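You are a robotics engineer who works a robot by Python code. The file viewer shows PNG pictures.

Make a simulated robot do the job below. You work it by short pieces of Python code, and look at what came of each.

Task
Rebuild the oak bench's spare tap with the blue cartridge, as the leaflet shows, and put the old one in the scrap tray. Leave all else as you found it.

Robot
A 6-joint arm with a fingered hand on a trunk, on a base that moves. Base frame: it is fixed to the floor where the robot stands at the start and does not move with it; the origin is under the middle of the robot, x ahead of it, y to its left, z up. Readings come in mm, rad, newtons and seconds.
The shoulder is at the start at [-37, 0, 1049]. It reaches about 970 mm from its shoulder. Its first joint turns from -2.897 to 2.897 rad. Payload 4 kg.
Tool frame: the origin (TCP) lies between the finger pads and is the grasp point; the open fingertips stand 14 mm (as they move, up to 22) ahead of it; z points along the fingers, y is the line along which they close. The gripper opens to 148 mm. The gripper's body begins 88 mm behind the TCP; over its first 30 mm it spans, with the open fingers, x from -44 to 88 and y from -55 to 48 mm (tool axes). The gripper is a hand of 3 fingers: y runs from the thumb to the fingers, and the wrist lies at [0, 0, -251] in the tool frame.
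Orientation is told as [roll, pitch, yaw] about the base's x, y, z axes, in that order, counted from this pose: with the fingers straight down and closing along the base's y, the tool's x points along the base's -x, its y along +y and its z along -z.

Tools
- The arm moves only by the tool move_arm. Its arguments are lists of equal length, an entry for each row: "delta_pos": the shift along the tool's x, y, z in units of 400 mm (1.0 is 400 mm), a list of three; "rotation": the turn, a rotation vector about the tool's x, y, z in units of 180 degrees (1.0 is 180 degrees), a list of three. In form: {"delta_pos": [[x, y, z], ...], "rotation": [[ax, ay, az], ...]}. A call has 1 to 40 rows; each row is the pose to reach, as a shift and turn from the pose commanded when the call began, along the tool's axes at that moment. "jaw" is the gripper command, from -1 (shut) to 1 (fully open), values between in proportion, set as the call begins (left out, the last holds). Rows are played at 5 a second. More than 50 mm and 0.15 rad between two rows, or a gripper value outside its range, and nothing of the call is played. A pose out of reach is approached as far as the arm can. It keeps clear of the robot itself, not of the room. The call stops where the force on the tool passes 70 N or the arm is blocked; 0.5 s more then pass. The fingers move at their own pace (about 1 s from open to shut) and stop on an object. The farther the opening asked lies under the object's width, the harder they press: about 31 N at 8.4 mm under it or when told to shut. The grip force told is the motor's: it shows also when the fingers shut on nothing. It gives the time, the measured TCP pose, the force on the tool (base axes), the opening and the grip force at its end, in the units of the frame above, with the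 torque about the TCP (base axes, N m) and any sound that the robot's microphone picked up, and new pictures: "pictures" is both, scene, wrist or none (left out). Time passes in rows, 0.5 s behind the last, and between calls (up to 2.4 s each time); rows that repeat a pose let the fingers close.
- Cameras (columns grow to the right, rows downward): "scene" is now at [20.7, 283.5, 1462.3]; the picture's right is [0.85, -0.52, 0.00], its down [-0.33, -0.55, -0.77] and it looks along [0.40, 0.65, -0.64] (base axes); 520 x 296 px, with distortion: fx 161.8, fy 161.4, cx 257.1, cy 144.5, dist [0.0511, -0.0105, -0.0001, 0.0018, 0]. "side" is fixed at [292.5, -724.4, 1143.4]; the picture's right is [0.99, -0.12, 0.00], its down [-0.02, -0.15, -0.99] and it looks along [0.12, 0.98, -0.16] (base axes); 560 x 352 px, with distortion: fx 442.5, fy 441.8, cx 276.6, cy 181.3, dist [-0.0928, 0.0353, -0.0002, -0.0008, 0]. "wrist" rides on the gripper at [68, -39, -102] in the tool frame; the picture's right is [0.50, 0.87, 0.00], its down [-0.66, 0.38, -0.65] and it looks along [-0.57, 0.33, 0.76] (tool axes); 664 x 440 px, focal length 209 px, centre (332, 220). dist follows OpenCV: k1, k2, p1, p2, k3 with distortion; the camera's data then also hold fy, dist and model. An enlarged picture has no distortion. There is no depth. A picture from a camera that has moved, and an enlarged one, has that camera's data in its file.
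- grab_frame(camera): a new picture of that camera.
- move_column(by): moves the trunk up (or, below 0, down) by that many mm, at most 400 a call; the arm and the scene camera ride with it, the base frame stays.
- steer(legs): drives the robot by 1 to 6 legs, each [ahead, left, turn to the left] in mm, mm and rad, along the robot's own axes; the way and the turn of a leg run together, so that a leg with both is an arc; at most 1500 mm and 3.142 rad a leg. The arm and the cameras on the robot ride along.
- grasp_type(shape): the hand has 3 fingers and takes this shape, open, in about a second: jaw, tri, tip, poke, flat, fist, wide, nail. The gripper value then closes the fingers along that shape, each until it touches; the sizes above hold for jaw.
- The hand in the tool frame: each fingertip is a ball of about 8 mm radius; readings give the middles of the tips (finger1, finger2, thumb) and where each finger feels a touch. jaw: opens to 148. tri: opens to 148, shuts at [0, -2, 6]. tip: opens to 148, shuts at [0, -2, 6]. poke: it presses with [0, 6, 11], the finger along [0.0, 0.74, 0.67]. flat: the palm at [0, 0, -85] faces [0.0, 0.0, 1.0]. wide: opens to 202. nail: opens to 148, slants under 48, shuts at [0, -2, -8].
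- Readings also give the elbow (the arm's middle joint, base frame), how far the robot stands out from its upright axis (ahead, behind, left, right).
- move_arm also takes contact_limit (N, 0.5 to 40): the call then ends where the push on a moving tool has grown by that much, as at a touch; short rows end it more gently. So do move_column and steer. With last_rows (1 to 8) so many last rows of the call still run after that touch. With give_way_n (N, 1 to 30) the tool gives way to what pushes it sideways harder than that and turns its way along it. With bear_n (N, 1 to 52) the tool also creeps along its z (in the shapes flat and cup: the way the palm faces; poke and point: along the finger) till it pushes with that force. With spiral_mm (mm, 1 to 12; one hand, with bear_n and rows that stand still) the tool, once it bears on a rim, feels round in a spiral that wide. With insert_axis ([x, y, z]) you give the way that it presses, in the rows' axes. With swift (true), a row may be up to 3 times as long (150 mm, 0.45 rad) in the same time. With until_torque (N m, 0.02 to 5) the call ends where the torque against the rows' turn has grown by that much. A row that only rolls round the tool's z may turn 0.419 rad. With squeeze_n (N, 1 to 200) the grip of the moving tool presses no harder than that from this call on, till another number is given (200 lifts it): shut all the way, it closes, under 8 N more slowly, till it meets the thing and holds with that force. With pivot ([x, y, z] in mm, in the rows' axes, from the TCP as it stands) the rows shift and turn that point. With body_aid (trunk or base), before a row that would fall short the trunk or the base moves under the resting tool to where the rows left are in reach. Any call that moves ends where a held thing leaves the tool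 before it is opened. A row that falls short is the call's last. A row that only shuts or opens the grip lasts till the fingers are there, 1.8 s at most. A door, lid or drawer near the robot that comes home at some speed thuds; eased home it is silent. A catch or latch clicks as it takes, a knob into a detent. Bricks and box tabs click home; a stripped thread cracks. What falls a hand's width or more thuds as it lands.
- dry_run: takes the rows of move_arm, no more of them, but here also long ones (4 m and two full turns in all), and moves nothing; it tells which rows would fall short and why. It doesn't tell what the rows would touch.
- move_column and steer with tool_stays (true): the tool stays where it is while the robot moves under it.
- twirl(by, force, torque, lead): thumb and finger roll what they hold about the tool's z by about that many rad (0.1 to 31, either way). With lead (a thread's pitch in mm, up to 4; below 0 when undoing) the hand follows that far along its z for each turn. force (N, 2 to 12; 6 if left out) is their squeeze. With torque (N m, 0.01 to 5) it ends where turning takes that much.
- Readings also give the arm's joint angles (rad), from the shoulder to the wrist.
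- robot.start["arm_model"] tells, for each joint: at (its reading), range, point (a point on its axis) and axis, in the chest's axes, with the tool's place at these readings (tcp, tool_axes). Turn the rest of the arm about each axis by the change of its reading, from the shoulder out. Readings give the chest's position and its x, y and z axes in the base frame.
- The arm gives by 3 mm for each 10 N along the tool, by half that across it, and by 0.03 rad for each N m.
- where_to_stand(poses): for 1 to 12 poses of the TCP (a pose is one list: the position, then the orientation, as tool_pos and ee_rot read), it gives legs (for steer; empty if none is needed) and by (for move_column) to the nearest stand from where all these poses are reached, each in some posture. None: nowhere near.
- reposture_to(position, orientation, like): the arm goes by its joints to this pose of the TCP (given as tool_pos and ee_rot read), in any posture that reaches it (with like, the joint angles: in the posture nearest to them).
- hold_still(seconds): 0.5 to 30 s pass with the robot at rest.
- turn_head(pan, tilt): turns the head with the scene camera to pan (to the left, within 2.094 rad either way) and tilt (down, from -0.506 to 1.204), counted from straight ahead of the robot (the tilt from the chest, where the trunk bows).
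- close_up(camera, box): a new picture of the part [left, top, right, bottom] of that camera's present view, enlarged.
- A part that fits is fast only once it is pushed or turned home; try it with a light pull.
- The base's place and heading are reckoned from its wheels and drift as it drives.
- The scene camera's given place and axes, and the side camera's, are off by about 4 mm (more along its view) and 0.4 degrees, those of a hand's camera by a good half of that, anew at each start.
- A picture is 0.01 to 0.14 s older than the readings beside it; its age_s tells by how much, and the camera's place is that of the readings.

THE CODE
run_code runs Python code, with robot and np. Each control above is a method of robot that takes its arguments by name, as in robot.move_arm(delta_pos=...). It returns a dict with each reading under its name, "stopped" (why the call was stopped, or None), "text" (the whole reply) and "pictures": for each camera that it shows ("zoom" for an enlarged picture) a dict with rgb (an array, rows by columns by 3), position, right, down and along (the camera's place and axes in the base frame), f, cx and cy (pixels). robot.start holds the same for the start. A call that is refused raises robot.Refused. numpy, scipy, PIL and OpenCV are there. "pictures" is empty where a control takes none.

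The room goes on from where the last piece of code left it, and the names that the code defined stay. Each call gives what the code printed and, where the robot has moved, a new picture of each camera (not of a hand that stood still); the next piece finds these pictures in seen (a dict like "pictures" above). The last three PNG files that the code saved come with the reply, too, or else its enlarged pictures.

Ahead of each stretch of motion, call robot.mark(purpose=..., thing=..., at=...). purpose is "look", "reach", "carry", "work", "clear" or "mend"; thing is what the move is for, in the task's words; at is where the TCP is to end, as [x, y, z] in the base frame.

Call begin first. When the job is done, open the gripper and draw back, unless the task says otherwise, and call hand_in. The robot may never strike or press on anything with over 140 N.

Request:
begin()

```text
The code runs in /workdir/runs/start0.
clock: 0.0
tool_pos: [296.4, 177.9, 989.3]
ee_rot: [-0.001, 0.0, 0.0]
force: [0.1, 1.0, 0.2]
moment: [0.0, 0.01, 0.03]
grip_width: 147.8
grasp_force: 0.2
shape: jaw
fingertips: [[71.2, 41.3, 5.8], [-71.3, 40.9, 6.5], [-0.2, -81.7, 5.9]]
joint angles: [-0.546, -0.047, 0.0, 2.103, -0.115, 0.934, -0.963]
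elbow: [44.7, 10.3, 1414.7]
trunk travel left (down, up): [-200.0, 117.0]
robot x, y, heading: [-0.6, -0.9, -0.002]
stands out: [379.0, 309.0, 410.0, 260.0]
chest position: [-65.4, 0.6, 1053.8]
chest axes: [[0.9839, 0.0, -0.1789], [0.0, 1.0, 0.0], [0.1789, 0.0, 0.9839]]
head pan, tilt: [1.025, 0.698]
at 0 s; pictures: scene, wrist, side
```

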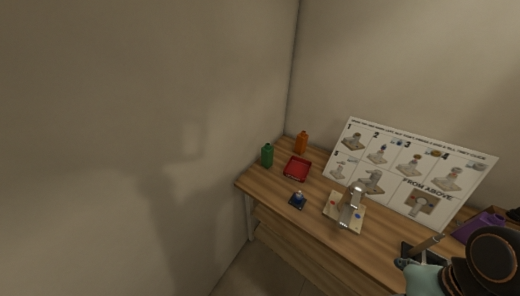

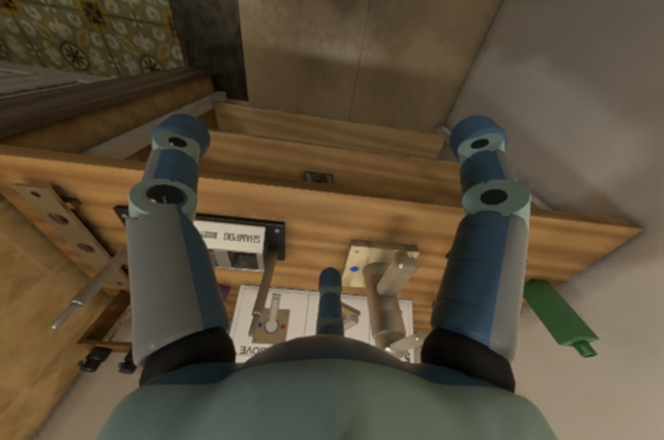

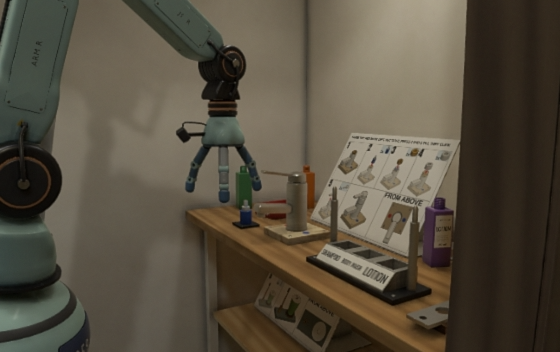

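```python
import numpy as np, cv2
from PIL import Image
print(robot.start.keys())
print(robot.start['arm_model'])
def save(p,name,scale=1):
    im=Image.fromarray(np.asarray(p['rgb']).astype(np.uint8))
    if scale!=1: im=im.resize((int(im.width*scale),int(im.height*scale)),Image.LANCZOS)
    im.save(name)
    return im
z=robot.close_up(camera='scene',box=[320,110,500,235])
print(z['text']); p=z['pictures']['zoom']; print({k:v for k,v in p.items() if k!='rgb'}, p['rgb'].shape)
save(p,'a.png')
z2=robot.close_up(camera='side',box=[305,125,470,260]);save(z2['pictures']['zoom'],'b.png')
z3=robot.close_up(camera='scene',box=[250,120,390,250]);save(z3['pictures']['zoom'],'c.png')
```

```text
dict_keys(['stopped', 'text', 'clock', 'tool_pos', 'ee_rot', 'force', 'moment', 'grip_width', 'grasp_force', 'shape', 'fingertips', 'joint angles', 'elbow', 'trunk travel left (down, up)', 'robot x, y, heading', 'stands out', 'chest position', 'chest axes', 'head pan, tilt', 'pictures', 'arm_model'])
{'at': [-0.54629, -0.04782, 0.0, 2.10382, -0.11589, 0.93445, -0.96272], 'range': [[-2.86234, 2.86234], [-1.46608, 2.05949], [0.0, 0.0], [0.03491, 2.56563], [-2.86234, 2.86234], [-2.00713, 2.00713], [-3.00197, 3.00197]], 'point': [[30.0, 0.0, -167.5], [30.0, 0.0, 0.0], [25.4, -2.8, 112.2], [47.2, 10.4, 375.8], [145.9, 70.5, 357.8], [323.5, 178.4, 248.2], [336.1, 178.4, 179.3]], 'axis': [[0.0, 0.0, -1.0], [-0.5195, 0.8545, 0.0], [0.0, 0.0, 0.0], [-0.5195, 0.8545, 0.0], [0.7558, 0.4595, -0.4664], [-0.562, 0.8208, -0.1022], [0.179, 0.0, -0.9838]], 'slides': [False, False, False, False, False, False, False], 'tcp': [368.4, 178.5, 1.6], 'tool_axes': [[-0.9838, 0.0, -0.179], [0.0, 1.0, 0.0], [0.179, 0.0, -0.9838]]}
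2.40 times; it has an f, cx and cy of its own
{'position': array([  20.7,  283.5, 1462.3]), 'right': array([ 0.8547, -0.519 ,  0.    ]), 'down': array([-0.3337, -0.5495, -0.766 ]), 'along': array([ 0.3976,  0.6547, -0.6429]), 'f': 388.4, 'cx': -86.7, 'cy': 82.1, 'age_s': 0.047} (295, 520, 3)
at 0 s; pictures: a.png, b.png, c.png
```

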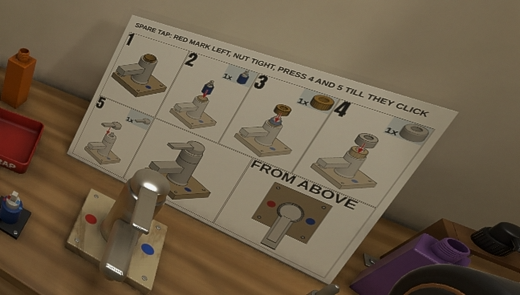

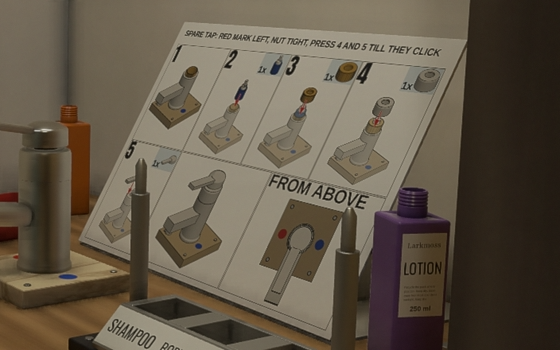

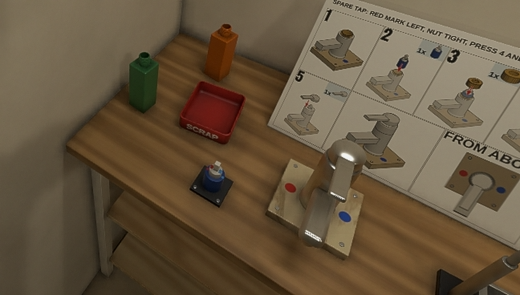

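```python
def zoom(cam,box,name=None,scale=2):
    z=robot.close_up(camera=cam,box=box); p=z['pictures']['zoom']
    if name: save(p,name,scale)
    return p
zoom('side',[345,135,415,190],'a.png')
zoom('side',[385,135,455,190],'b.png')
zoom('side',[325,170,425,240],'c.png')
```

```text
at 0 s; pictures: a.png, b.png, c.png
```

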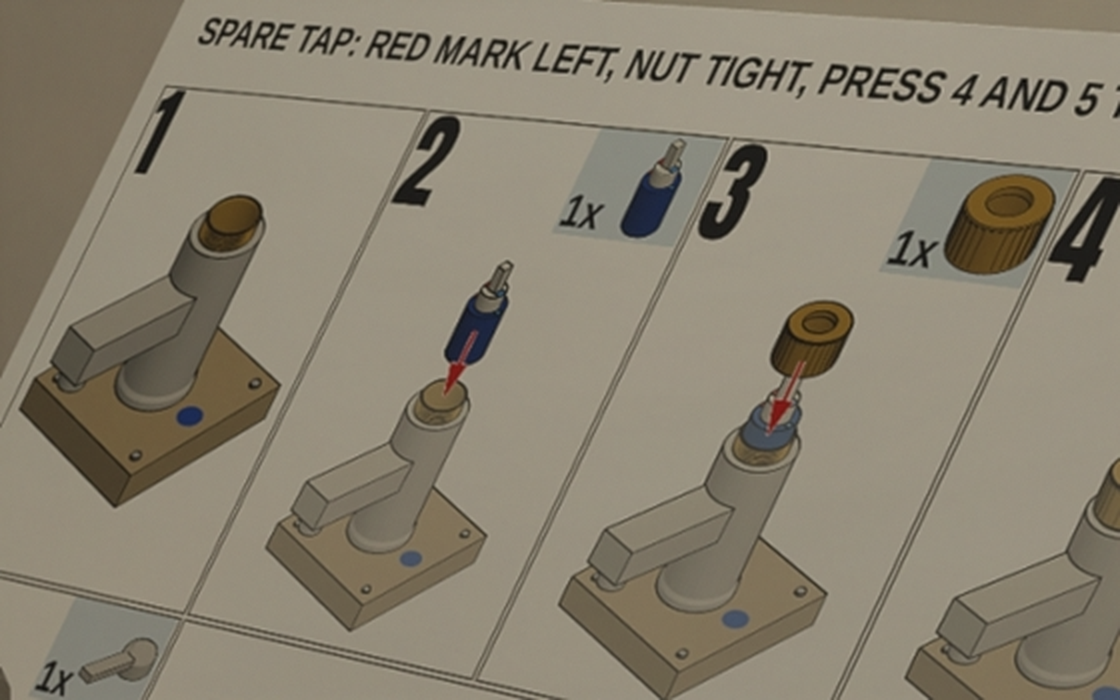

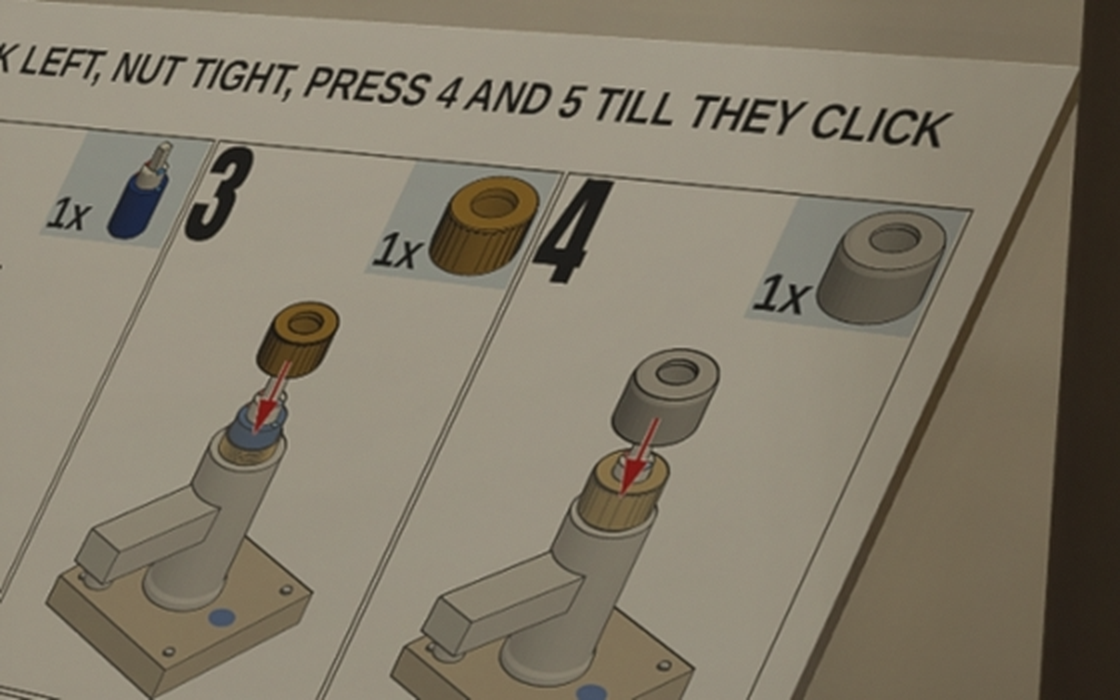

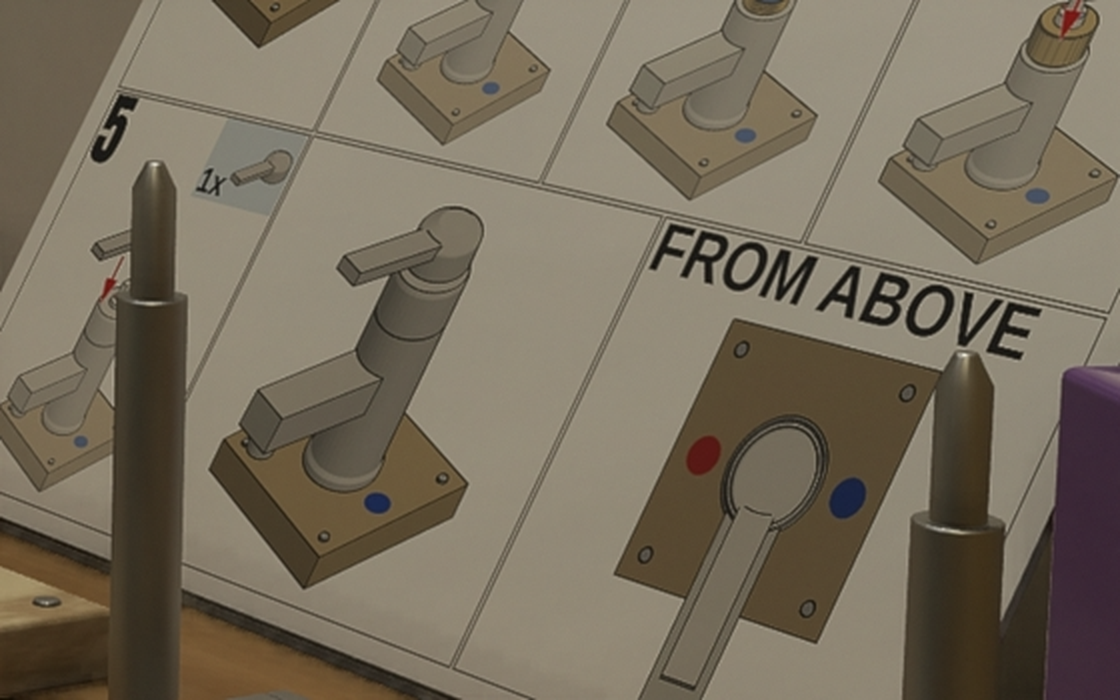

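```python
zoom('side',[250,160,340,250],'a.png')
zoom('side',[220,190,280,235],'b.png')
zoom('scene',[280,175,380,240],'c.png')
```

```text
at 0 s; pictures: a.png, b.png, c.png
```

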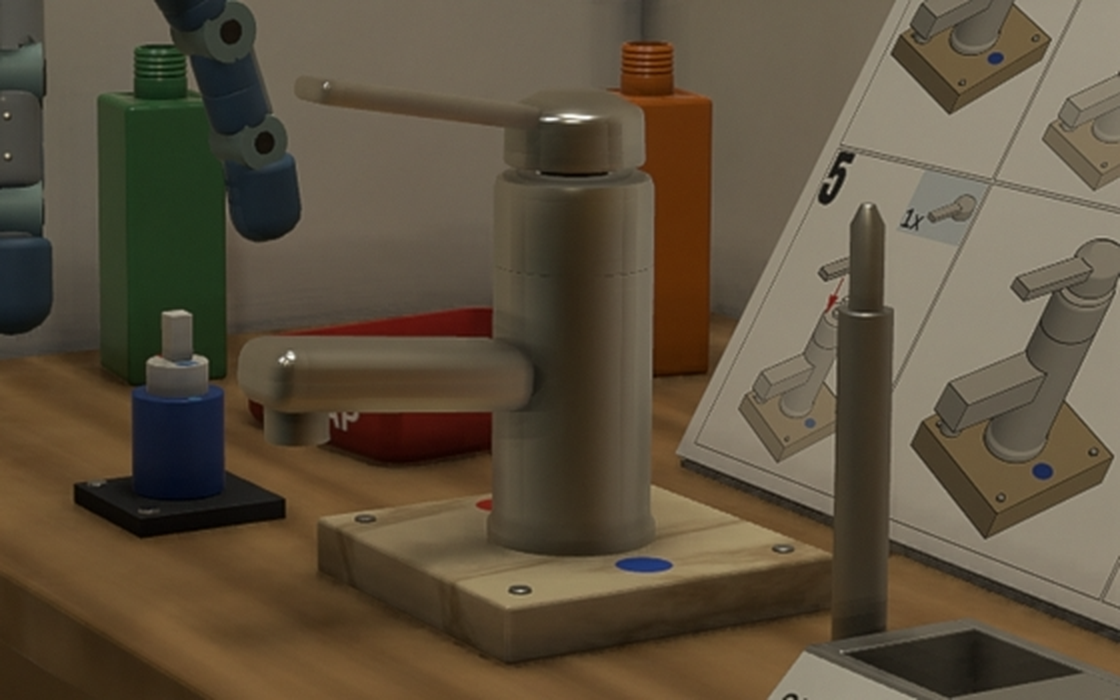

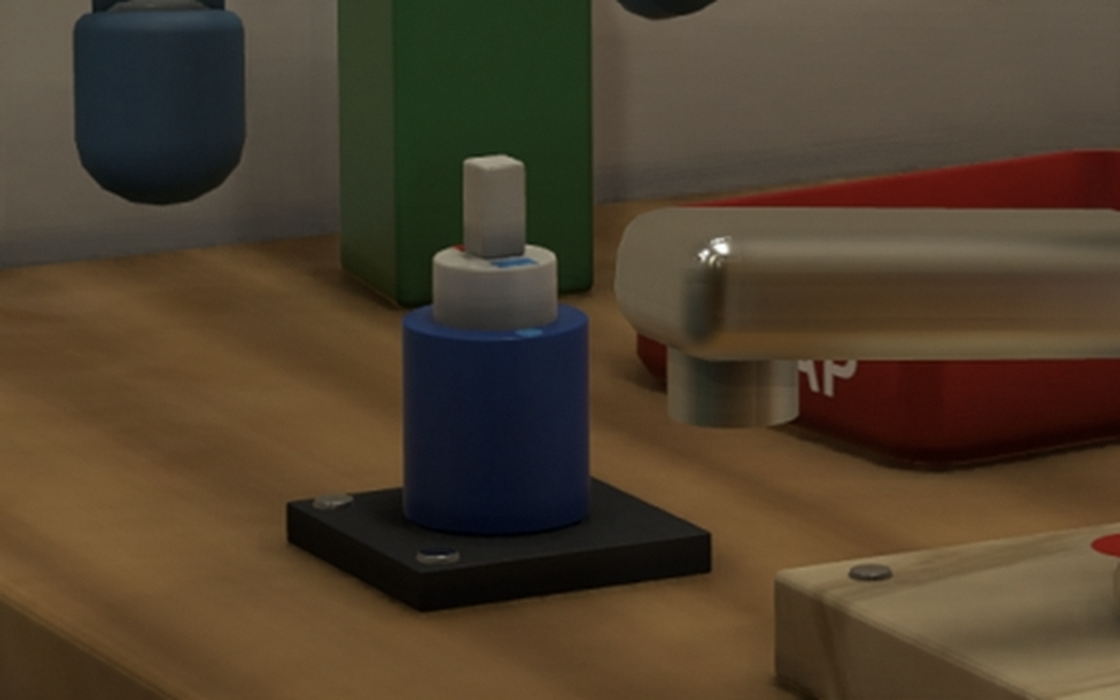

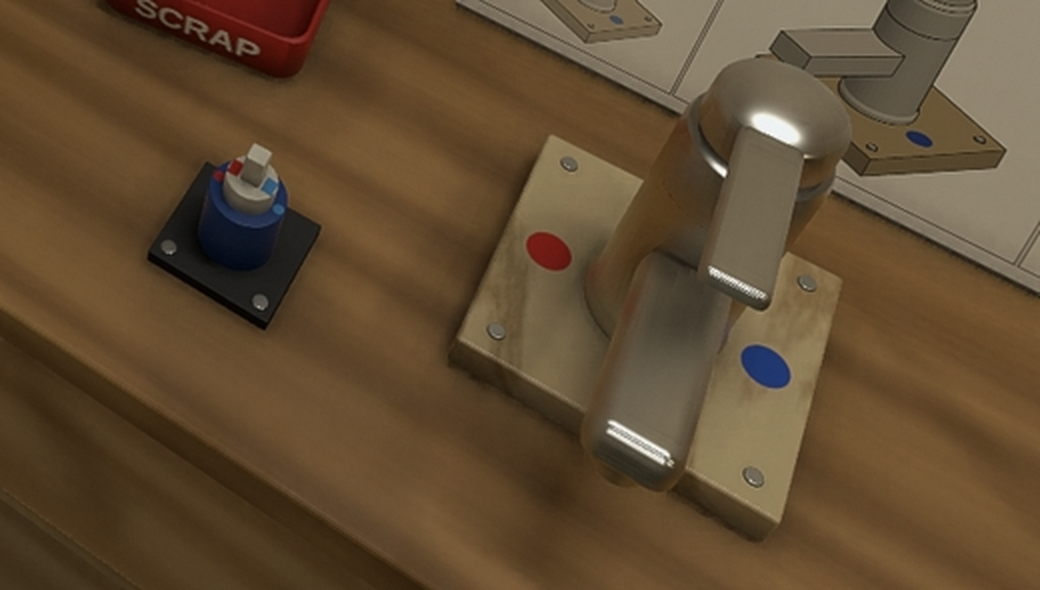

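```python
def ray(p,u,v):
    d=np.array(p['right'])*(u-p['cx'])/p['f']+np.array(p['down'])*(v-p['cy'])/p.get('fy',p['f'])+np.array(p['along'])
    return np.array(p['position'],float),d/np.linalg.norm(d)
def tri(*rays):
    A=np.zeros((3,3));b=np.zeros(3)
    for o,d in rays:
        M=np.eye(3)-np.outer(d,d);A+=M;b+=M@o
    x=np.linalg.solve(A,b)
    return x,[float(np.linalg.norm((np.eye(3)-np.outer(d,d))@(x-o))) for o,d in rays]
def onz(r,z):
    o,d=r; return o+d*(z-o[2])/d[2]
def proj(p,X):
    X=np.asarray(X,float)-p['position']
    z=X@p['along']
    return np.array([X@p['right']/z*p['f']+p['cx'],X@p['down']/z*p['f']+p['cy']])
np.set_printoptions(precision=1,suppress=True)
SA=zoom('side',[250,160,340,250]);SB=zoom('side',[220,190,280,235]);SC=zoom('scene',[280,175,380,240])
for p in (SA,SB,SC): print({k:v for k,v in p.items() if k!='rgb'},p['rgb'].shape)
def R2(p,u,v): return ray(p,(u+.5)/2-.5,(v+.5)/2-.5)
pts={'blue dot':((SA,643,565),(SC,766,367)),
'screw FR':((SA,519,590),(SC,753,476)),
'screw FL':((SA,365,519),(SC,496,330)),
'screw BR':((SA,783,549),(SC,807,283)),
'corner FR top':((SA,505,609),(SC,779,521)),
'corner FR bot':((SA,505,661),(SC,763,541)),
'stem top':((SB,494,160),(SC,260,152)),
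'hold screw L':((SB,333,500),(SC,169,247)),
'hold screw R':((SB,437,555),(SC,260,301)),
'hold FR top':((SB,421,573),(SC,268,319)),
'hold FR bot':((SB,421,611),(SC,266,327)),
'hold BR top':((SB,711,533),(SC,321,226)),
'hold FL top':((SB,287,503),(SC,148,255)),
'bluemark':((SB,529,332),(SC,279,209)),
'bluemark2':((SB,514,262),(SC,270,186)),
'lever tip':((SA,305,85),(SC,734,290)),
}
for k,(a,b) in pts.items():
    x,e=tri(R2(*a),R2(*b));print(k,x,np.round(e,1))
```

```text
{'position': array([ 292.5, -724.4, 1143.4]), 'right': array([ 1. , -0.1,  0. ]), 'down': array([-0. , -0.2, -1. ]), 'along': array([ 0.1,  1. , -0.2]), 'f': 1712.7, 'cx': 208.2, 'cy': 82.5, 'age_s': 0.108} (350, 560, 3)
{'position': array([ 292.5, -724.4, 1143.4]), 'right': array([ 1. , -0.1,  0. ]), 'down': array([-0. , -0.2, -1. ]), 'along': array([ 0.1,  1. , -0.2]), 'f': 3425.4, 'cx': 486.2, 'cy': -67.6, 'age_s': 0.108} (350, 560, 3)
{'position': array([  20.7,  283.5, 1462.3]), 'right': array([ 0.9, -0.5,  0. ]), 'down': array([-0.3, -0.5, -0.8]), 'along': array([ 0.4,  0.7, -0.6]), 'f': 742.3, 'cx': -65.1, 'cy': -136.5, 'age_s': 0.047} (295, 520, 3)
blue dot [501.9 349.6 843.4] [6.5 6.5]
screw FR [456.8 324.5 843.2] [6.2 6.2]
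screw FL [417.7 420.8 842.4] [6.3 6.3]
screw BR [552.1 363.8 843.7] [6.8 6.8]
corner FR top [450.3 308.6 842. ] [6.6 6.6]
corner FR bot [450.1 307.9 825. ] [6.3 6.3]
stem top [358.7 518.7 896.8] [6.4 6.4]
hold screw L [328.4 530.4 829.8] [6.1 6.1]
hold screw R [346.  488.3 829.7] [6.1 6.1]
hold FR top [343.2 480.2 828.8] [6.6 6.6]
hold FR bot [343.2 479.9 821.8] [6.7 6.7]
hold BR top [396.9 501.9 829. ] [6.2 6.2]
hold FL top [319.1 533.1 828.3] [5.2 5.2]
bluemark [363.9 504.6 867.2] [6.1 6.1]
bluemark2 [361.6 510.8 879. ] [6.1 6.1]
lever tip [ 391.2  353.9 1003.2] [5.9 5.9]
at 0 s; pictures: 011_zoom.png, 012_zoom.png, 013_zoom.png
```

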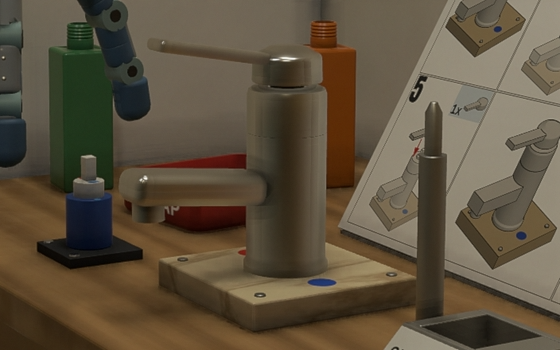

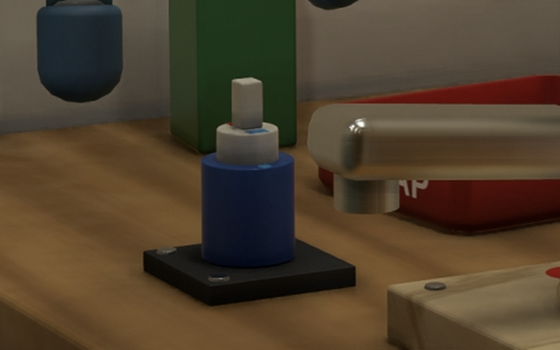

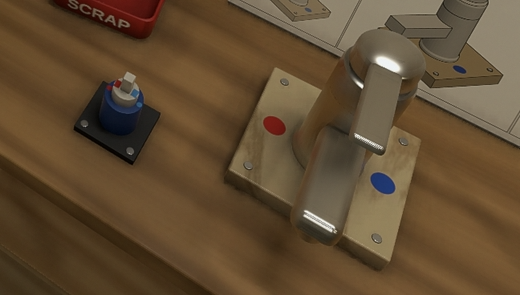

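```python
np.set_printoptions(precision=3,suppress=True)
WA=zoom('wrist',[325,225,445,365],'a.png');print({k:v for k,v in WA.items() if k!='rgb'},WA['rgb'].shape)
SF=zoom('side',[170,130,290,215],'b.png');print({k:v for k,v in SF.items() if k!='rgb'},SF['rgb'].shape)
SW=zoom('scene',[200,100,520,296],'c.png');print({k:v for k,v in SW.items() if k!='rgb'},SW['rgb'].shape)
```

```text
{'position': array([ 228.5,  140.2, 1089.9]), 'right': array([-0.499,  0.866, -0.   ]), 'down': array([0.655, 0.378, 0.655]), 'along': array([ 0.567,  0.327, -0.756]), 'f': 656.3, 'cx': 165.4, 'cy': -15.7, 'age_s': 0.026} (440, 664, 3)
{'position': array([ 292.5, -724.4, 1143.4]), 'right': array([ 0.993, -0.12 ,  0.   ]), 'down': array([-0.019, -0.154, -0.988]), 'along': array([ 0.118,  0.981, -0.155]), 'f': 1808.5, 'cx': 471.6, 'cy': 211.0, 'age_s': 0.108} (350, 560, 3)
{'position': array([  20.7,  283.5, 1462.3]), 'right': array([ 0.855, -0.519,  0.   ]), 'down': array([-0.334, -0.549, -0.766]), 'along': array([ 0.398,  0.655, -0.643]), 'f': 250.7, 'cx': 116.5, 'cy': 68.4, 'age_s': 0.047} (295, 520, 3)
at 0 s; pictures: a.png, b.png, c.png
```

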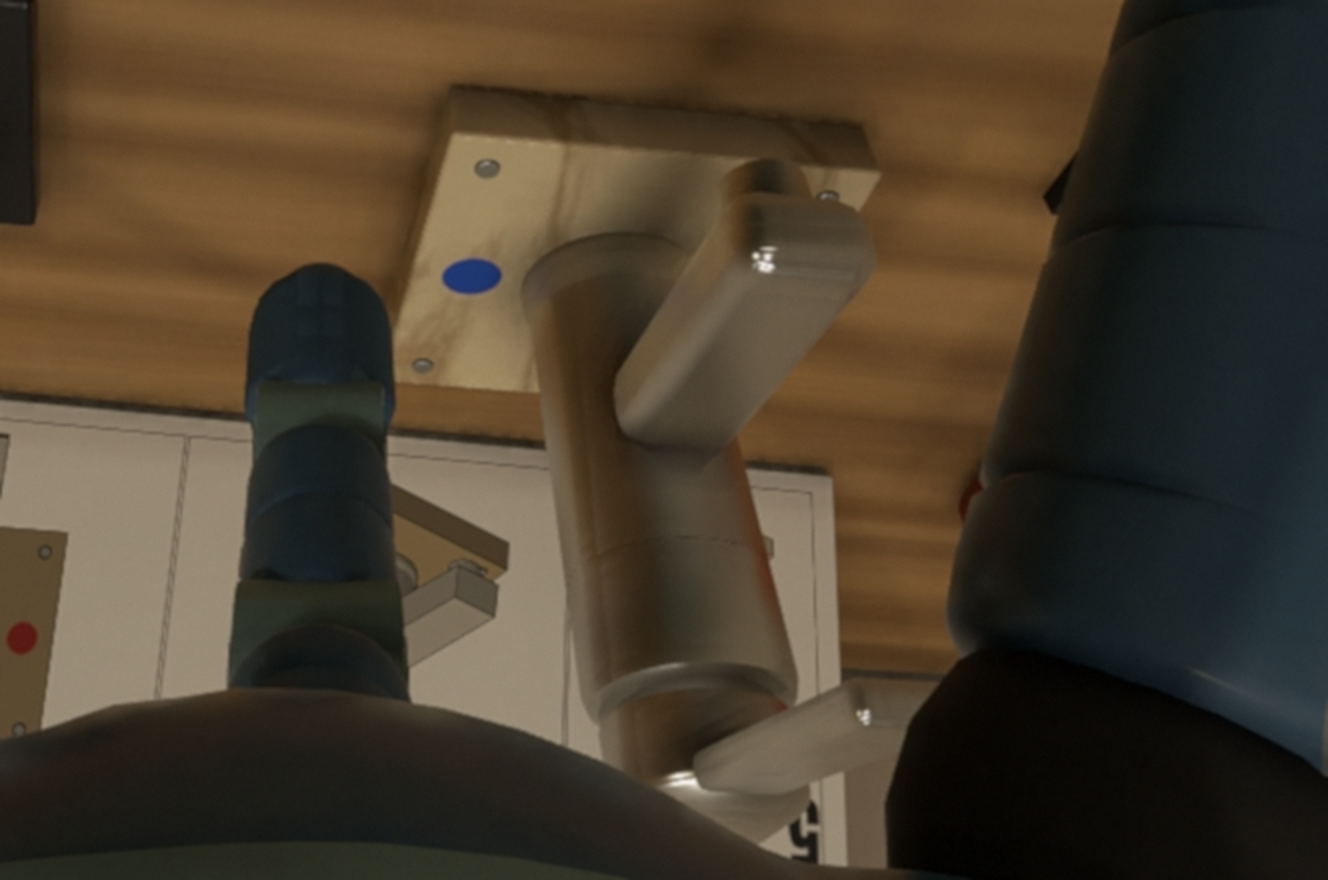

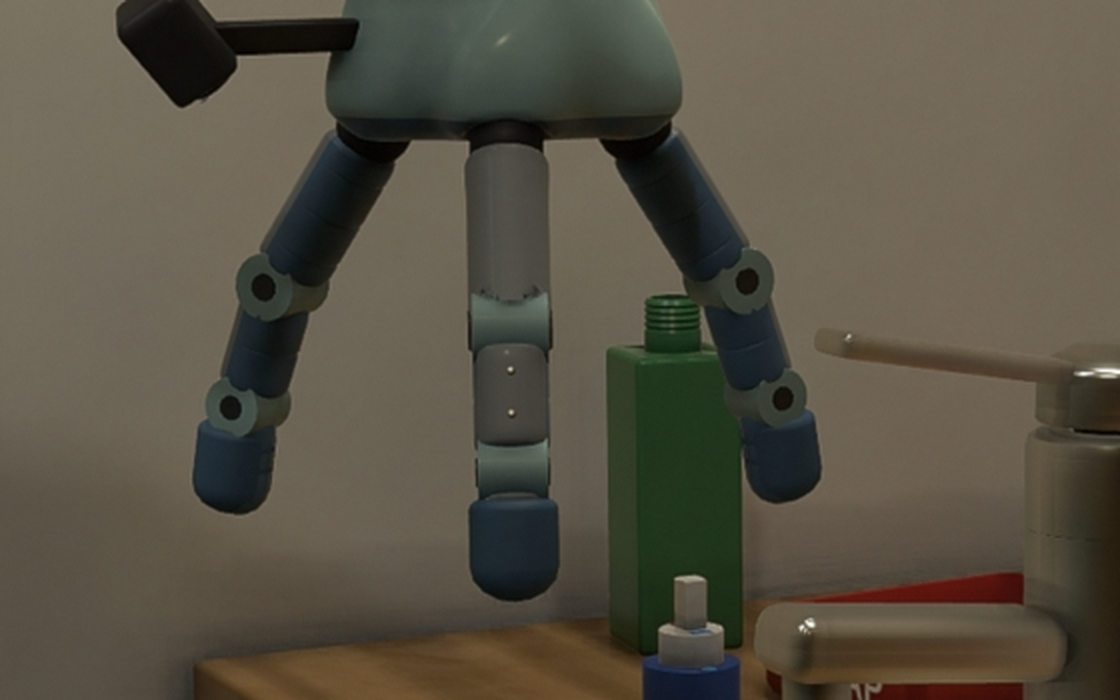

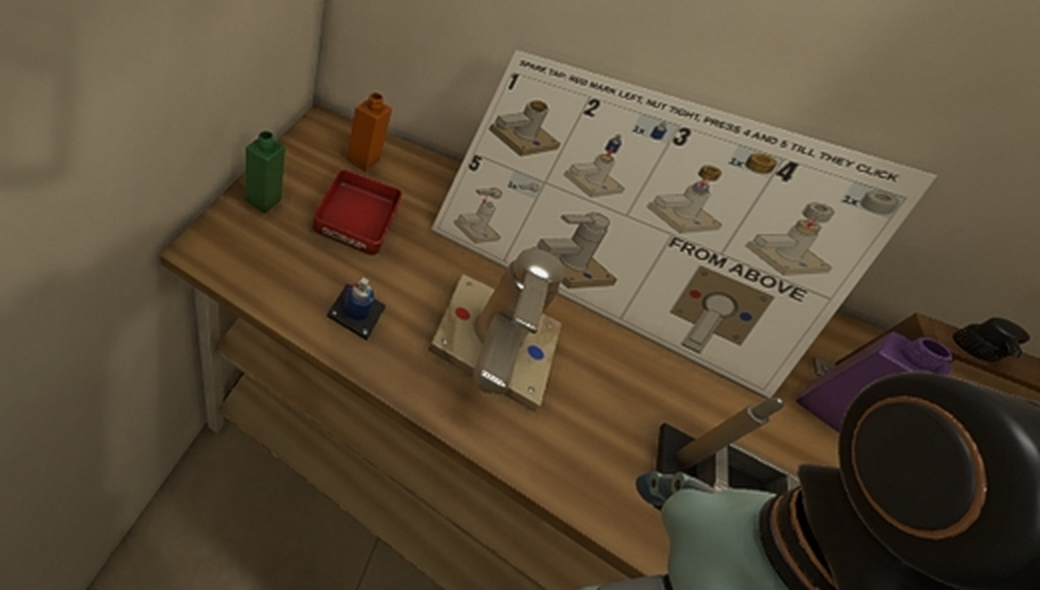

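```python
from scipy.spatial.transform import Rotation as Rot
from scipy.optimize import least_squares
R0=np.diag([-1.,1,-1])
def Rtool(rpy): return Rot.from_euler('xyz',rpy).as_matrix()@R0
st=robot.start
P=np.array(st['tool_pos']);Rm=Rtool(st['ee_rot'])
for t in st['fingertips']:
    X=P+Rm@np.array(t); print(X, proj(SF,X)*2+.5, proj(SF,X-[0,0,8])*2+.5, proj(SW,X)*2+.5, proj(WA,X)*2+.5)
print(P+Rm@np.array([68,-39,-102]))
obs={'blue dot':[('side',SA,643,565),('scene',SC,766,367),('wrist',WA,472,276)],
'screw FR':[('side',SA,519,590),('scene',SC,753,476),('wrist',WA,487,168)],
'screw FL':[('side',SA,365,519),('scene',SC,496,330),('wrist',WA,828,198)],
'screw BR':[('side',SA,783,549),('scene',SC,807,283),('wrist',WA,422,366)],
'corner FR top':[('side',SA,505,609),('scene',SC,779,521),('wrist',WA,451,132)],
'corner FR bot':[('side',SA,505,661),('scene',SC,763,541),('wrist',WA,451,86)],
'corner FL top':[('side',SA,318,520),('scene',SC,456,339),('wrist',WA,881,173)],
'leaf BL':[('side',SA,678,455),('scene',SW,432,230),('wrist',WA,832,477)],
'stem top':[('side',SB,494,160),('scene',SC,260,152)],
'hold screw L':[('side',SB,333,500),('scene',SC,169,247)],
'hold screw R':[('side',SB,437,555),('scene',SC,260,301)],
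'bluemark':[('side',SB,529,332),('scene',SC,279,209)],
'bluemark2':[('side',SB,514,262),('scene',SC,270,186)],
'green top':[('side',SF,673,299),('scene',SW,267,135)],
}
for k,o in obs.items():
    x,e=tri(*[R2(*a[1:]) for a in o]);print(k,x,np.round(e,1))
```

```text
[225.2   219.194 983.459] [253.347 475.66 ] [254.255 505.886] [534.236 619.675] [1213.024 -559.277]
[367.7   218.793 982.759] [799.097 467.584] [799.284 497.298] [643.363 493.693] [321.387 327.217]
[296.6    96.194 983.482] [533.103 559.545] [533.716 593.724] [799.717 779.361] [-572.635 -554.054]
[ 228.4    139.002 1091.339]
blue dot [501.961 349.134 843.141] [6.4 6.7 0.7]
screw FR [456.946 324.041 843.006] [6.2 6.2 0.7]
screw FL [418.238 420.005 842.046] [6.5 6.2 1.4]
screw BR [552.179 363.081 843.34 ] [6.7 7.  1.1]
corner FR top [450.454 307.834 841.765] [6.5 6.6 1. ]
corner FR bot [449.935 307.792 824.684] [6.  6.6 0.7]
corner FL top [402.455 426.738 840.257] [6.4 5.2 1.8]
leaf BL [556.92  561.577 827.547] [7.7 7.2 1.7]
stem top [358.684 518.687 896.818] [6.4 6.4]
hold screw L [328.382 530.356 829.779] [6.1 6.1]
hold screw R [346.042 488.288 829.685] [6.1 6.1]
bluemark [363.906 504.58  867.159] [6.1 6.1]
bluemark2 [361.57  510.778 879.005] [6.1 6.1]
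green top [365.136 761.394 966.619] [7.5 7.5]
at 0 s; pictures: none, as the robot has not moved
```

```python
CAMS=['side','scene','wrist']
def corr(p,c):
    # c: 6-vector in the camera's own axes (shift mm, rotation rad)
    M=np.array([p['right'],p['down'],p['along']],float).T
    M2=M@Rot.from_rotvec(c[3:]).as_matrix()
    q=dict(p);q['position']=np.array(p['position'],float)+M@c[:3];q['right'],q['down'],q['along']=M2.T
    return q
known=[]
for t,uv in zip(st['fingertips'],[(236,514),(785,503),(514,601)]):
    known.append((P+Rm@np.array(t)-[0,0,8.],('side',SF)+uv,2.0))
def BA(obs,known,verbose=True,extra=None):
    names=list(obs)
    X0=[tri(*[R2(*a[1:]) for a in obs[k]])[0] for k in names]
    sd={'side':[3,3,5,.005,.005,.005],'scene':[3,3,5,.005,.005,.005],'wrist':[1.7,1.7,3,.003,.003,.003]}
    def res(x):
        C={c:x[6*i:6*i+6] for i,c in enumerate(CAMS)};X=x[18:].reshape(-1,3);r=[]
        for c in CAMS: r+=list(C[c]/sd[c])
        for k,Xi in zip(names,X):
            for a in obs[k]:
                r+=list((proj(corr(a[1],C[a[0]]),Xi)*2+.5-a[2:4])/1.5)
        for Xi,a,s in known:
            r+=list((proj(corr(a[1],C[a[0]]),Xi)*2+.5-a[2:4])/s)
        if extra: r+=list(extra(dict(zip(names,X))))
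        return np.array(r)
    s=least_squares(res,np.r_[np.zeros(18),np.ravel(X0)],x_scale=np.r_[[1,1,1,.001,.001,.001]*3,np.ones(3*len(names))])
    C={c:s.x[6*i:6*i+6] for i,c in enumerate(CAMS)};X=dict(zip(names,s.x[18:].reshape(-1,3)))
    cov=np.linalg.inv(s.jac.T@s.jac);sg=np.sqrt(np.diag(cov))[18:].reshape(-1,3)
    if verbose:
        print('cost',s.cost,len(s.fun));print(C)
        for k,g in zip(names,sg): print(k,X[k].round(1),g.round(1))
    return C,X
def ex(X):
    z=[X[k][2] for k in ('screw FR','screw FL','screw BR')]
    return [(z[0]-z[1])/.2,(z[0]-z[2])/.2,(X['hold screw L'][2]-X['hold screw R'][2])/.2]
C,X=BA(obs,known,extra=ex)
```

```text
cost 11.418419617422508 99
{'side': array([1.321, 0.67 , 1.056, 0.003, 0.003, 0.   ]), 'scene': array([-0.05 ,  3.561,  4.634, -0.003, -0.003,  0.005]), 'wrist': array([ 0.963,  0.076, -1.838,  0.002,  0.001, -0.002])}
blue dot [501.9 350.4 841.5] [1.2 2.3 1.2]
screw FR [456.9 325.4 841.4] [1.  2.2 1.1]
screw FL [417.7 420.8 841.3] [1.  2.5 1.1]
screw BR [552.2 364.3 841.4] [1.3 2.4 1.2]
corner FR top [450.3 309.2 840.1] [1.  2.2 1.1]
corner FR bot [449.7 309.2 823. ] [1.  2.2 1.2]
corner FL top [402.1 427.7 839.5] [1.  2.5 1.2]
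leaf BL [556.6 562.8 826. ] [1.7 3.7 1.7]
stem top [358.9 518.4 896. ] [0.9 2.8 1.1]
hold screw L [328.7 530.3 829.4] [1.  2.9 1.2]
hold screw R [346.2 488.2 829.4] [0.9 2.7 1.2]
bluemark [364.2 504.5 866.5] [0.9 2.8 1.1]
bluemark2 [361.9 510.6 878.3] [0.9 2.8 1.1]
green top [365.5 759.4 965.5] [1.5 5.4 1.6]
at 0 s; pictures: none, as the robot has not moved
```

```python
def Z(cam,box,name=None,scale=2):
    p=zoom(cam,box,name,scale); return corr(p,C[cam])
S1=Z('side',[258,160,318,200],'a.png'); S2=Z('side',[262,195,330,245],'b.png'); C1=Z('scene',[330,175,380,215],'c.png')
for p in (S1,S2,C1): print(p['f'],p['cx'],p['cy'])
```

```text
3864.7 180.2 186.3
3081.0 144.4 -96.0
1206.0 -450.5 -221.7
at 0 s; pictures: a.png, b.png, c.png
```

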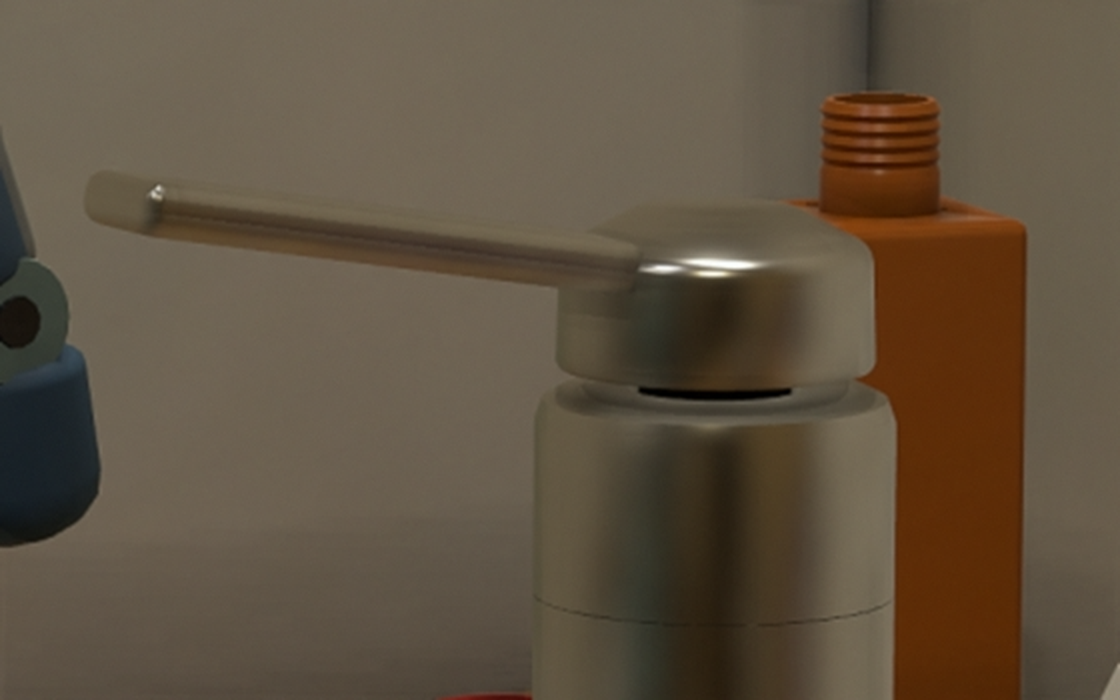

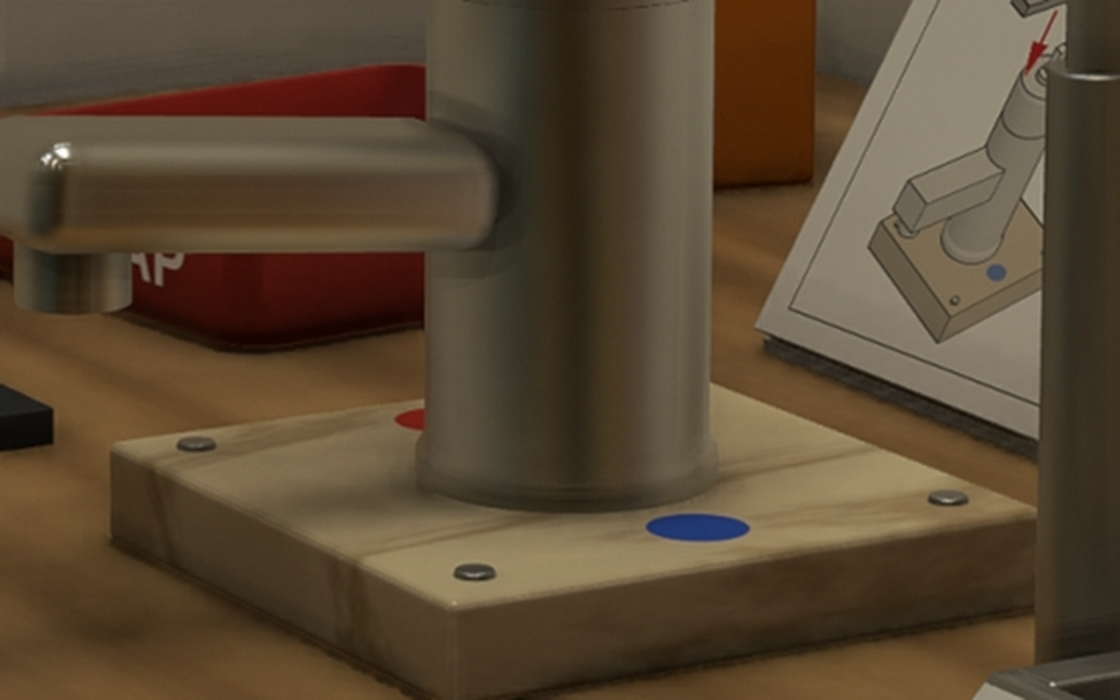

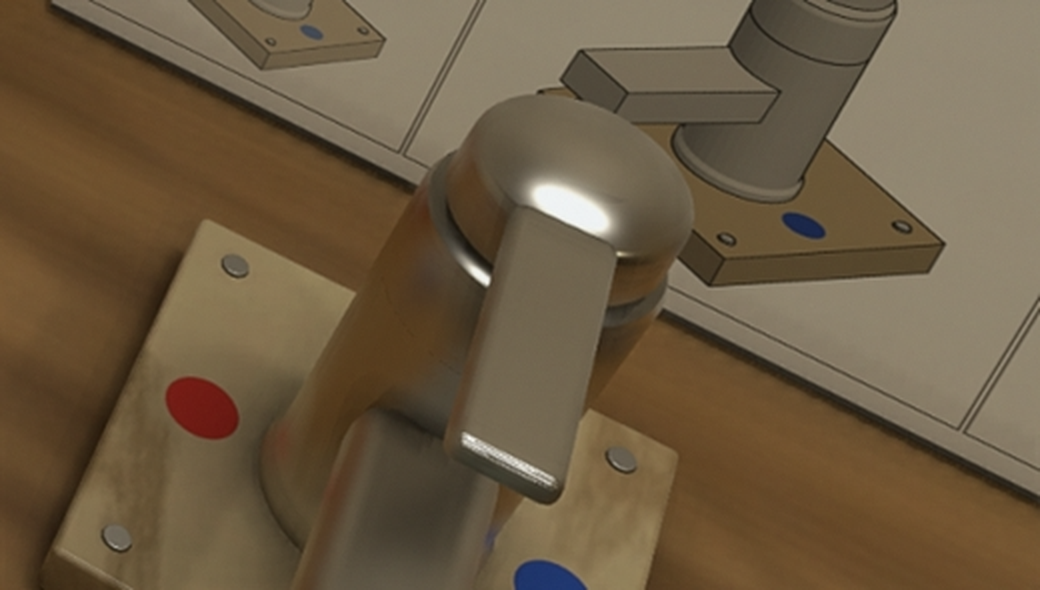

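```python
np.set_printoptions(precision=1,suppress=True)
TAP=(X['screw FL']+X['screw BR'])/2
ang=np.mean([np.arctan2(*(X['screw BR']-X['screw FR'])[1::-1]),np.arctan2(*(X['screw FL']-X['screw FR'])[1::-1])-np.pi/2])
print(TAP,np.degrees(ang))
U=np.array([np.cos(ang),np.sin(ang),0]);V=np.array([-U[1],U[0],0]);EZ=np.array([0,0,1.])
def onplane(p,u,v,c):
    # vertical plane through c facing camera; returns lateral offset and z
    o,d=R2(p,u,v);n=np.array(c,float)[:2]-o[:2];n/=np.linalg.norm(n)
    t=((np.array(c)[:2]-o[:2])@n)/(d[:2]@n);x=o+t*d
    return np.array([(x[:2]-np.array(c)[:2])@np.array([n[1],-n[0]]),x[2]])
for k,p,uv in [('hub top',S1,(715,202)),('hub L top',S1,(558,262)),('hub R top',S1,(873,258)),('hub L bot',S1,(556,365)),('hub R bot',S1,(876,368)),('cover top L',S1,(536,408)),('cover top R',S1,(895,408)),('seam L',S1,(534,597)),('seam R',S1,(893,600)),('neck L',S1,(639,385)),('neck R',S1,(791,385)),
 ('base L',S2,(416,472)),('base R',S2,(718,474)),('body L',S2,(427,400)),('body R',S2,(711,400))]:
    print(k,onplane(p,*uv,TAP))
SBc=corr(SB,C['side']);SCc=corr(SC,C['scene']);SWc=corr(SW,C['scene']);SAc=corr(SA,C['side']);WAc=corr(WA,C['wrist'])
NEW=X['stem top']
for k,uv in [('stem top L',(463,160)),('stem top R',(524,160)),('neck top L',(433,257)),('neck top R',(557,257)),('body top L',(402,321)),('body top R',(589,319)),('body bot L',(404,516)),('body bot R',(590,514))]:
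    print(k,onplane(SBc,*uv,NEW))
def buv(x): return np.array([(x-TAP)@U,(x-TAP)@V,x[2]])
lt=tri(R2(S1,118,198),R2(C1,503,470));print('lever tip',lt,buv(lt[0]))
lt=tri(R2(S1,156,193),R2(C1,553,484));print('lever tip R',lt,buv(lt[0]))
lt=tri(R2(S1,640,245),R2(C1,617,249));print('lever root R',lt,buv(lt[0]))
print('new',buv(NEW), buv(X['bluemark']),buv(X['bluemark2']),buv(X['hold screw L']),buv(X['hold screw R']))
print('marks',buv(onz(R2(SCc,218,176),866.5)),buv(onz(R2(SCc,279,209),866.5)),buv(onz(R2(SCc,236,167),878.3)),buv(onz(R2(SCc,270,186),878.3)))
for k,uv,zz in [('bench FL',(160,257),822),('bench BL',(313,107),822),('bench front',(610,560),822),('tray FL',(313,226),850),('tray FR',(379,245),850),('tray BR',(404,194),850),('tray BL',(340,170),850),('leaf BL',(432,230),826),('leaf BR',(773,393),826),('green',(262,203),822),('orange',(365,163),822),('black plate BL',(661,424),832)]:
    x=onz(R2(SWc,*uv),zz);print(k,x,buv(x))
```

```text
[485.  392.6 841.4] 22.25738044202199
hub top [ -0.1 993.5]
hub L top [-23.2 984.4]
hub R top [ 23.3 985.3]
hub L bot [-23.4 969. ]
hub R bot [ 23.9 968.9]
cover top L [-26.4 962.5]
cover top R [ 26.8 962.9]
seam L [-26.6 934. ]
seam R [ 26.8 934. ]
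neck L [-11.1 966.1]
neck R [ 11.4 966.3]
base L [-28.3 840.8]
base R [ 28.6 841.1]
body L [-26.3 854.8]
body R [ 27.2 855.4]
stem top L [ -5.8 896.1]
stem top R [  5.4 895.9]
neck top L [-11.5 877.9]
neck top R [ 11.3 877.6]
body top L [-17.4 865.9]
body top R [ 17.1 865.8]
body bot L [-17.5 828.9]
body bot R [ 17.  828.7]
lever tip (array([ 392.9,  354.8, 1000.4]), [0.14093569306258533, 0.14093569306271775]) [ -99.5   -0.1 1000.4]
lever tip R (array([ 397.5,  347.4, 1001.9]), [0.2027515699470012, 0.2027515699469502]) [ -98.    -8.6 1001.9]
lever root R (array([470.9, 376.1, 989.4]), [0.20425521615999745, 0.20425521616009001]) [-19.2  -9.9 989.4]
new [-69.  164.2 896. ] [-69.4 149.3 866.5] [-69.1 155.8 878.3] [-92.4 186.7 829.4] [-92.2 141.  829.4]
marks [-70.3 178.7 866.5] [-69.5 149.3 866.5] [-69.3 172.2 878.3] [-69.3 155.8 878.3]
bench FL [165.7 744.7 822. ] [-162.1  446.8  822. ]
bench BL [603.3 924.8 822. ] [311.1 447.7 822. ]
bench front [389.4 187.  822. ] [-166.3 -154.   822. ]
tray FL [386.1 653.3 850. ] [  7.3 278.7 850. ]
tray FR [447.3 573.1 850. ] [ 33.5 181.3 850. ]
tray BR [556.  628.3 850. ] [155.  191.3 850. ]
tray BL [503.7 727.4 850. ] [144.2 302.8 850. ]
leaf BL [557.  562.2 826. ] [130.9 129.7 826. ]
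leaf BR [712.6 172.5 826. ] [ 127.4 -289.9  826. ]
green [360.4 755.1 822. ] [ 22.1 382.7 822. ]
orange [577.4 738.  822. ] [216.4 284.6 822. ]
black plate BL [555.3 225.5 832. ] [   1.8 -181.2  832. ]
at 0 s; pictures: none, as the robot has not moved
```

```python
def B(u,v,z): 
    x=TAP+u*U+v*V; x[2]=z; return x
YAW=ang-np.radians(30)
def pose(x,yaw=None): return [float(a) for a in x]+[0.,0.,float(YAW if yaw is None else yaw)]
sets={'tap':[B(0,0,945),B(0,0,1050)],'new':[B(-69,164,865),B(-69,164,1000)],'right':[B(30,-120,835),B(-110,-110,835)],'left':[B(40,120,835),B(40,120,1000)],'tray':[B(70,235,870),B(70,235,950)]}
for k,s in sets.items():
    r=robot.where_to_stand(poses=[pose(x) for x in s]);print(k,r['text'])
r=robot.where_to_stand(poses=[pose(x) for s in sets.values() for x in s]);print('all',r['text'])
cur=dict(p=np.array(st['tool_pos']),R=Rtool(st['ee_rot']))
def rows(poses,p0=None,R_0=None):
    p0=cur['p'] if p0 is None else p0;R_0=cur['R'] if R_0 is None else R_0
    dp=[(R_0.T@(np.array(p)-p0)/400).tolist() for p,R in poses]
    ro=[(Rot.from_matrix(R_0.T@R).as_rotvec()/np.pi).tolist() for p,R in poses]
    return dict(delta_pos=dp,rotation=ro)
RT=Rtool([0,0,YAW])
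for k,s in sets.items():
    r=robot.dry_run(**rows([(x,RT) for x in s]));print(k,r['text'])
save(robot.start['pictures']['side'],'a.png',2)
zoom('side',[0,150,280,352],'b.png')
```

```text
tap legs: [[75.0, 75.0, 0.0]]
by: 100.0
new legs: [[75.0, 75.0, 0.0]]
by: 0.0
right legs: [[75.0, 75.0, 0.0]]
by: 0.0
left legs: [[150.0, 150.0, 0.0]]
by: 0.0
tray legs: [[225.0, 150.0, 0.0]]
by: 0.0
all legs: [[150.0, 225.0, 0.0]]
by: 0.0
tap every row is in reach
fingertips at the last pose, as now bent (base frame): [[420.0, 443.0, 1045.0], [560.0, 424.0, 1045.0], [474.0, 312.0, 1044.0]]
new every row is in reach
fingertips at the last pose, as now bent (base frame): [[294.0, 569.0, 995.0], [434.0, 550.0, 995.0], [348.0, 438.0, 994.0]]
right every row is in reach
fingertips at the last pose, as now bent (base frame): [[360.0, 300.0, 829.0], [500.0, 281.0, 829.0], [413.0, 169.0, 829.0]]
left would fall short: row 1, 2 (row 1: the arm is stretched; short by 8.0 mm and 0.0 rad; the last pose is in reach with the trunk moved by 100.0 mm; with body_aid the robot looks for a place from which the rows are in reach)
fingertips at the last pose, as now bent (base frame): [[411.0, 570.0, 995.0], [552.0, 550.0, 995.0], [465.0, 438.0, 994.0]]
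tray would fall short: row 1, 2 (row 1: the arm is stretched; short by 99.0 mm and 0.017 rad; no clear posture reaches the last pose from here; it does with the base 141.0 mm ahead and 141.0 to the left; with body_aid the robot looks for a place from which the rows are in reach)
fingertips at the last pose, as now bent (base frame): [[395.0, 687.0, 945.0], [536.0, 668.0, 945.0], [449.0, 556.0, 945.0]]
at 0 s; pictures: scene, wrist, side, a.png, b.png
```

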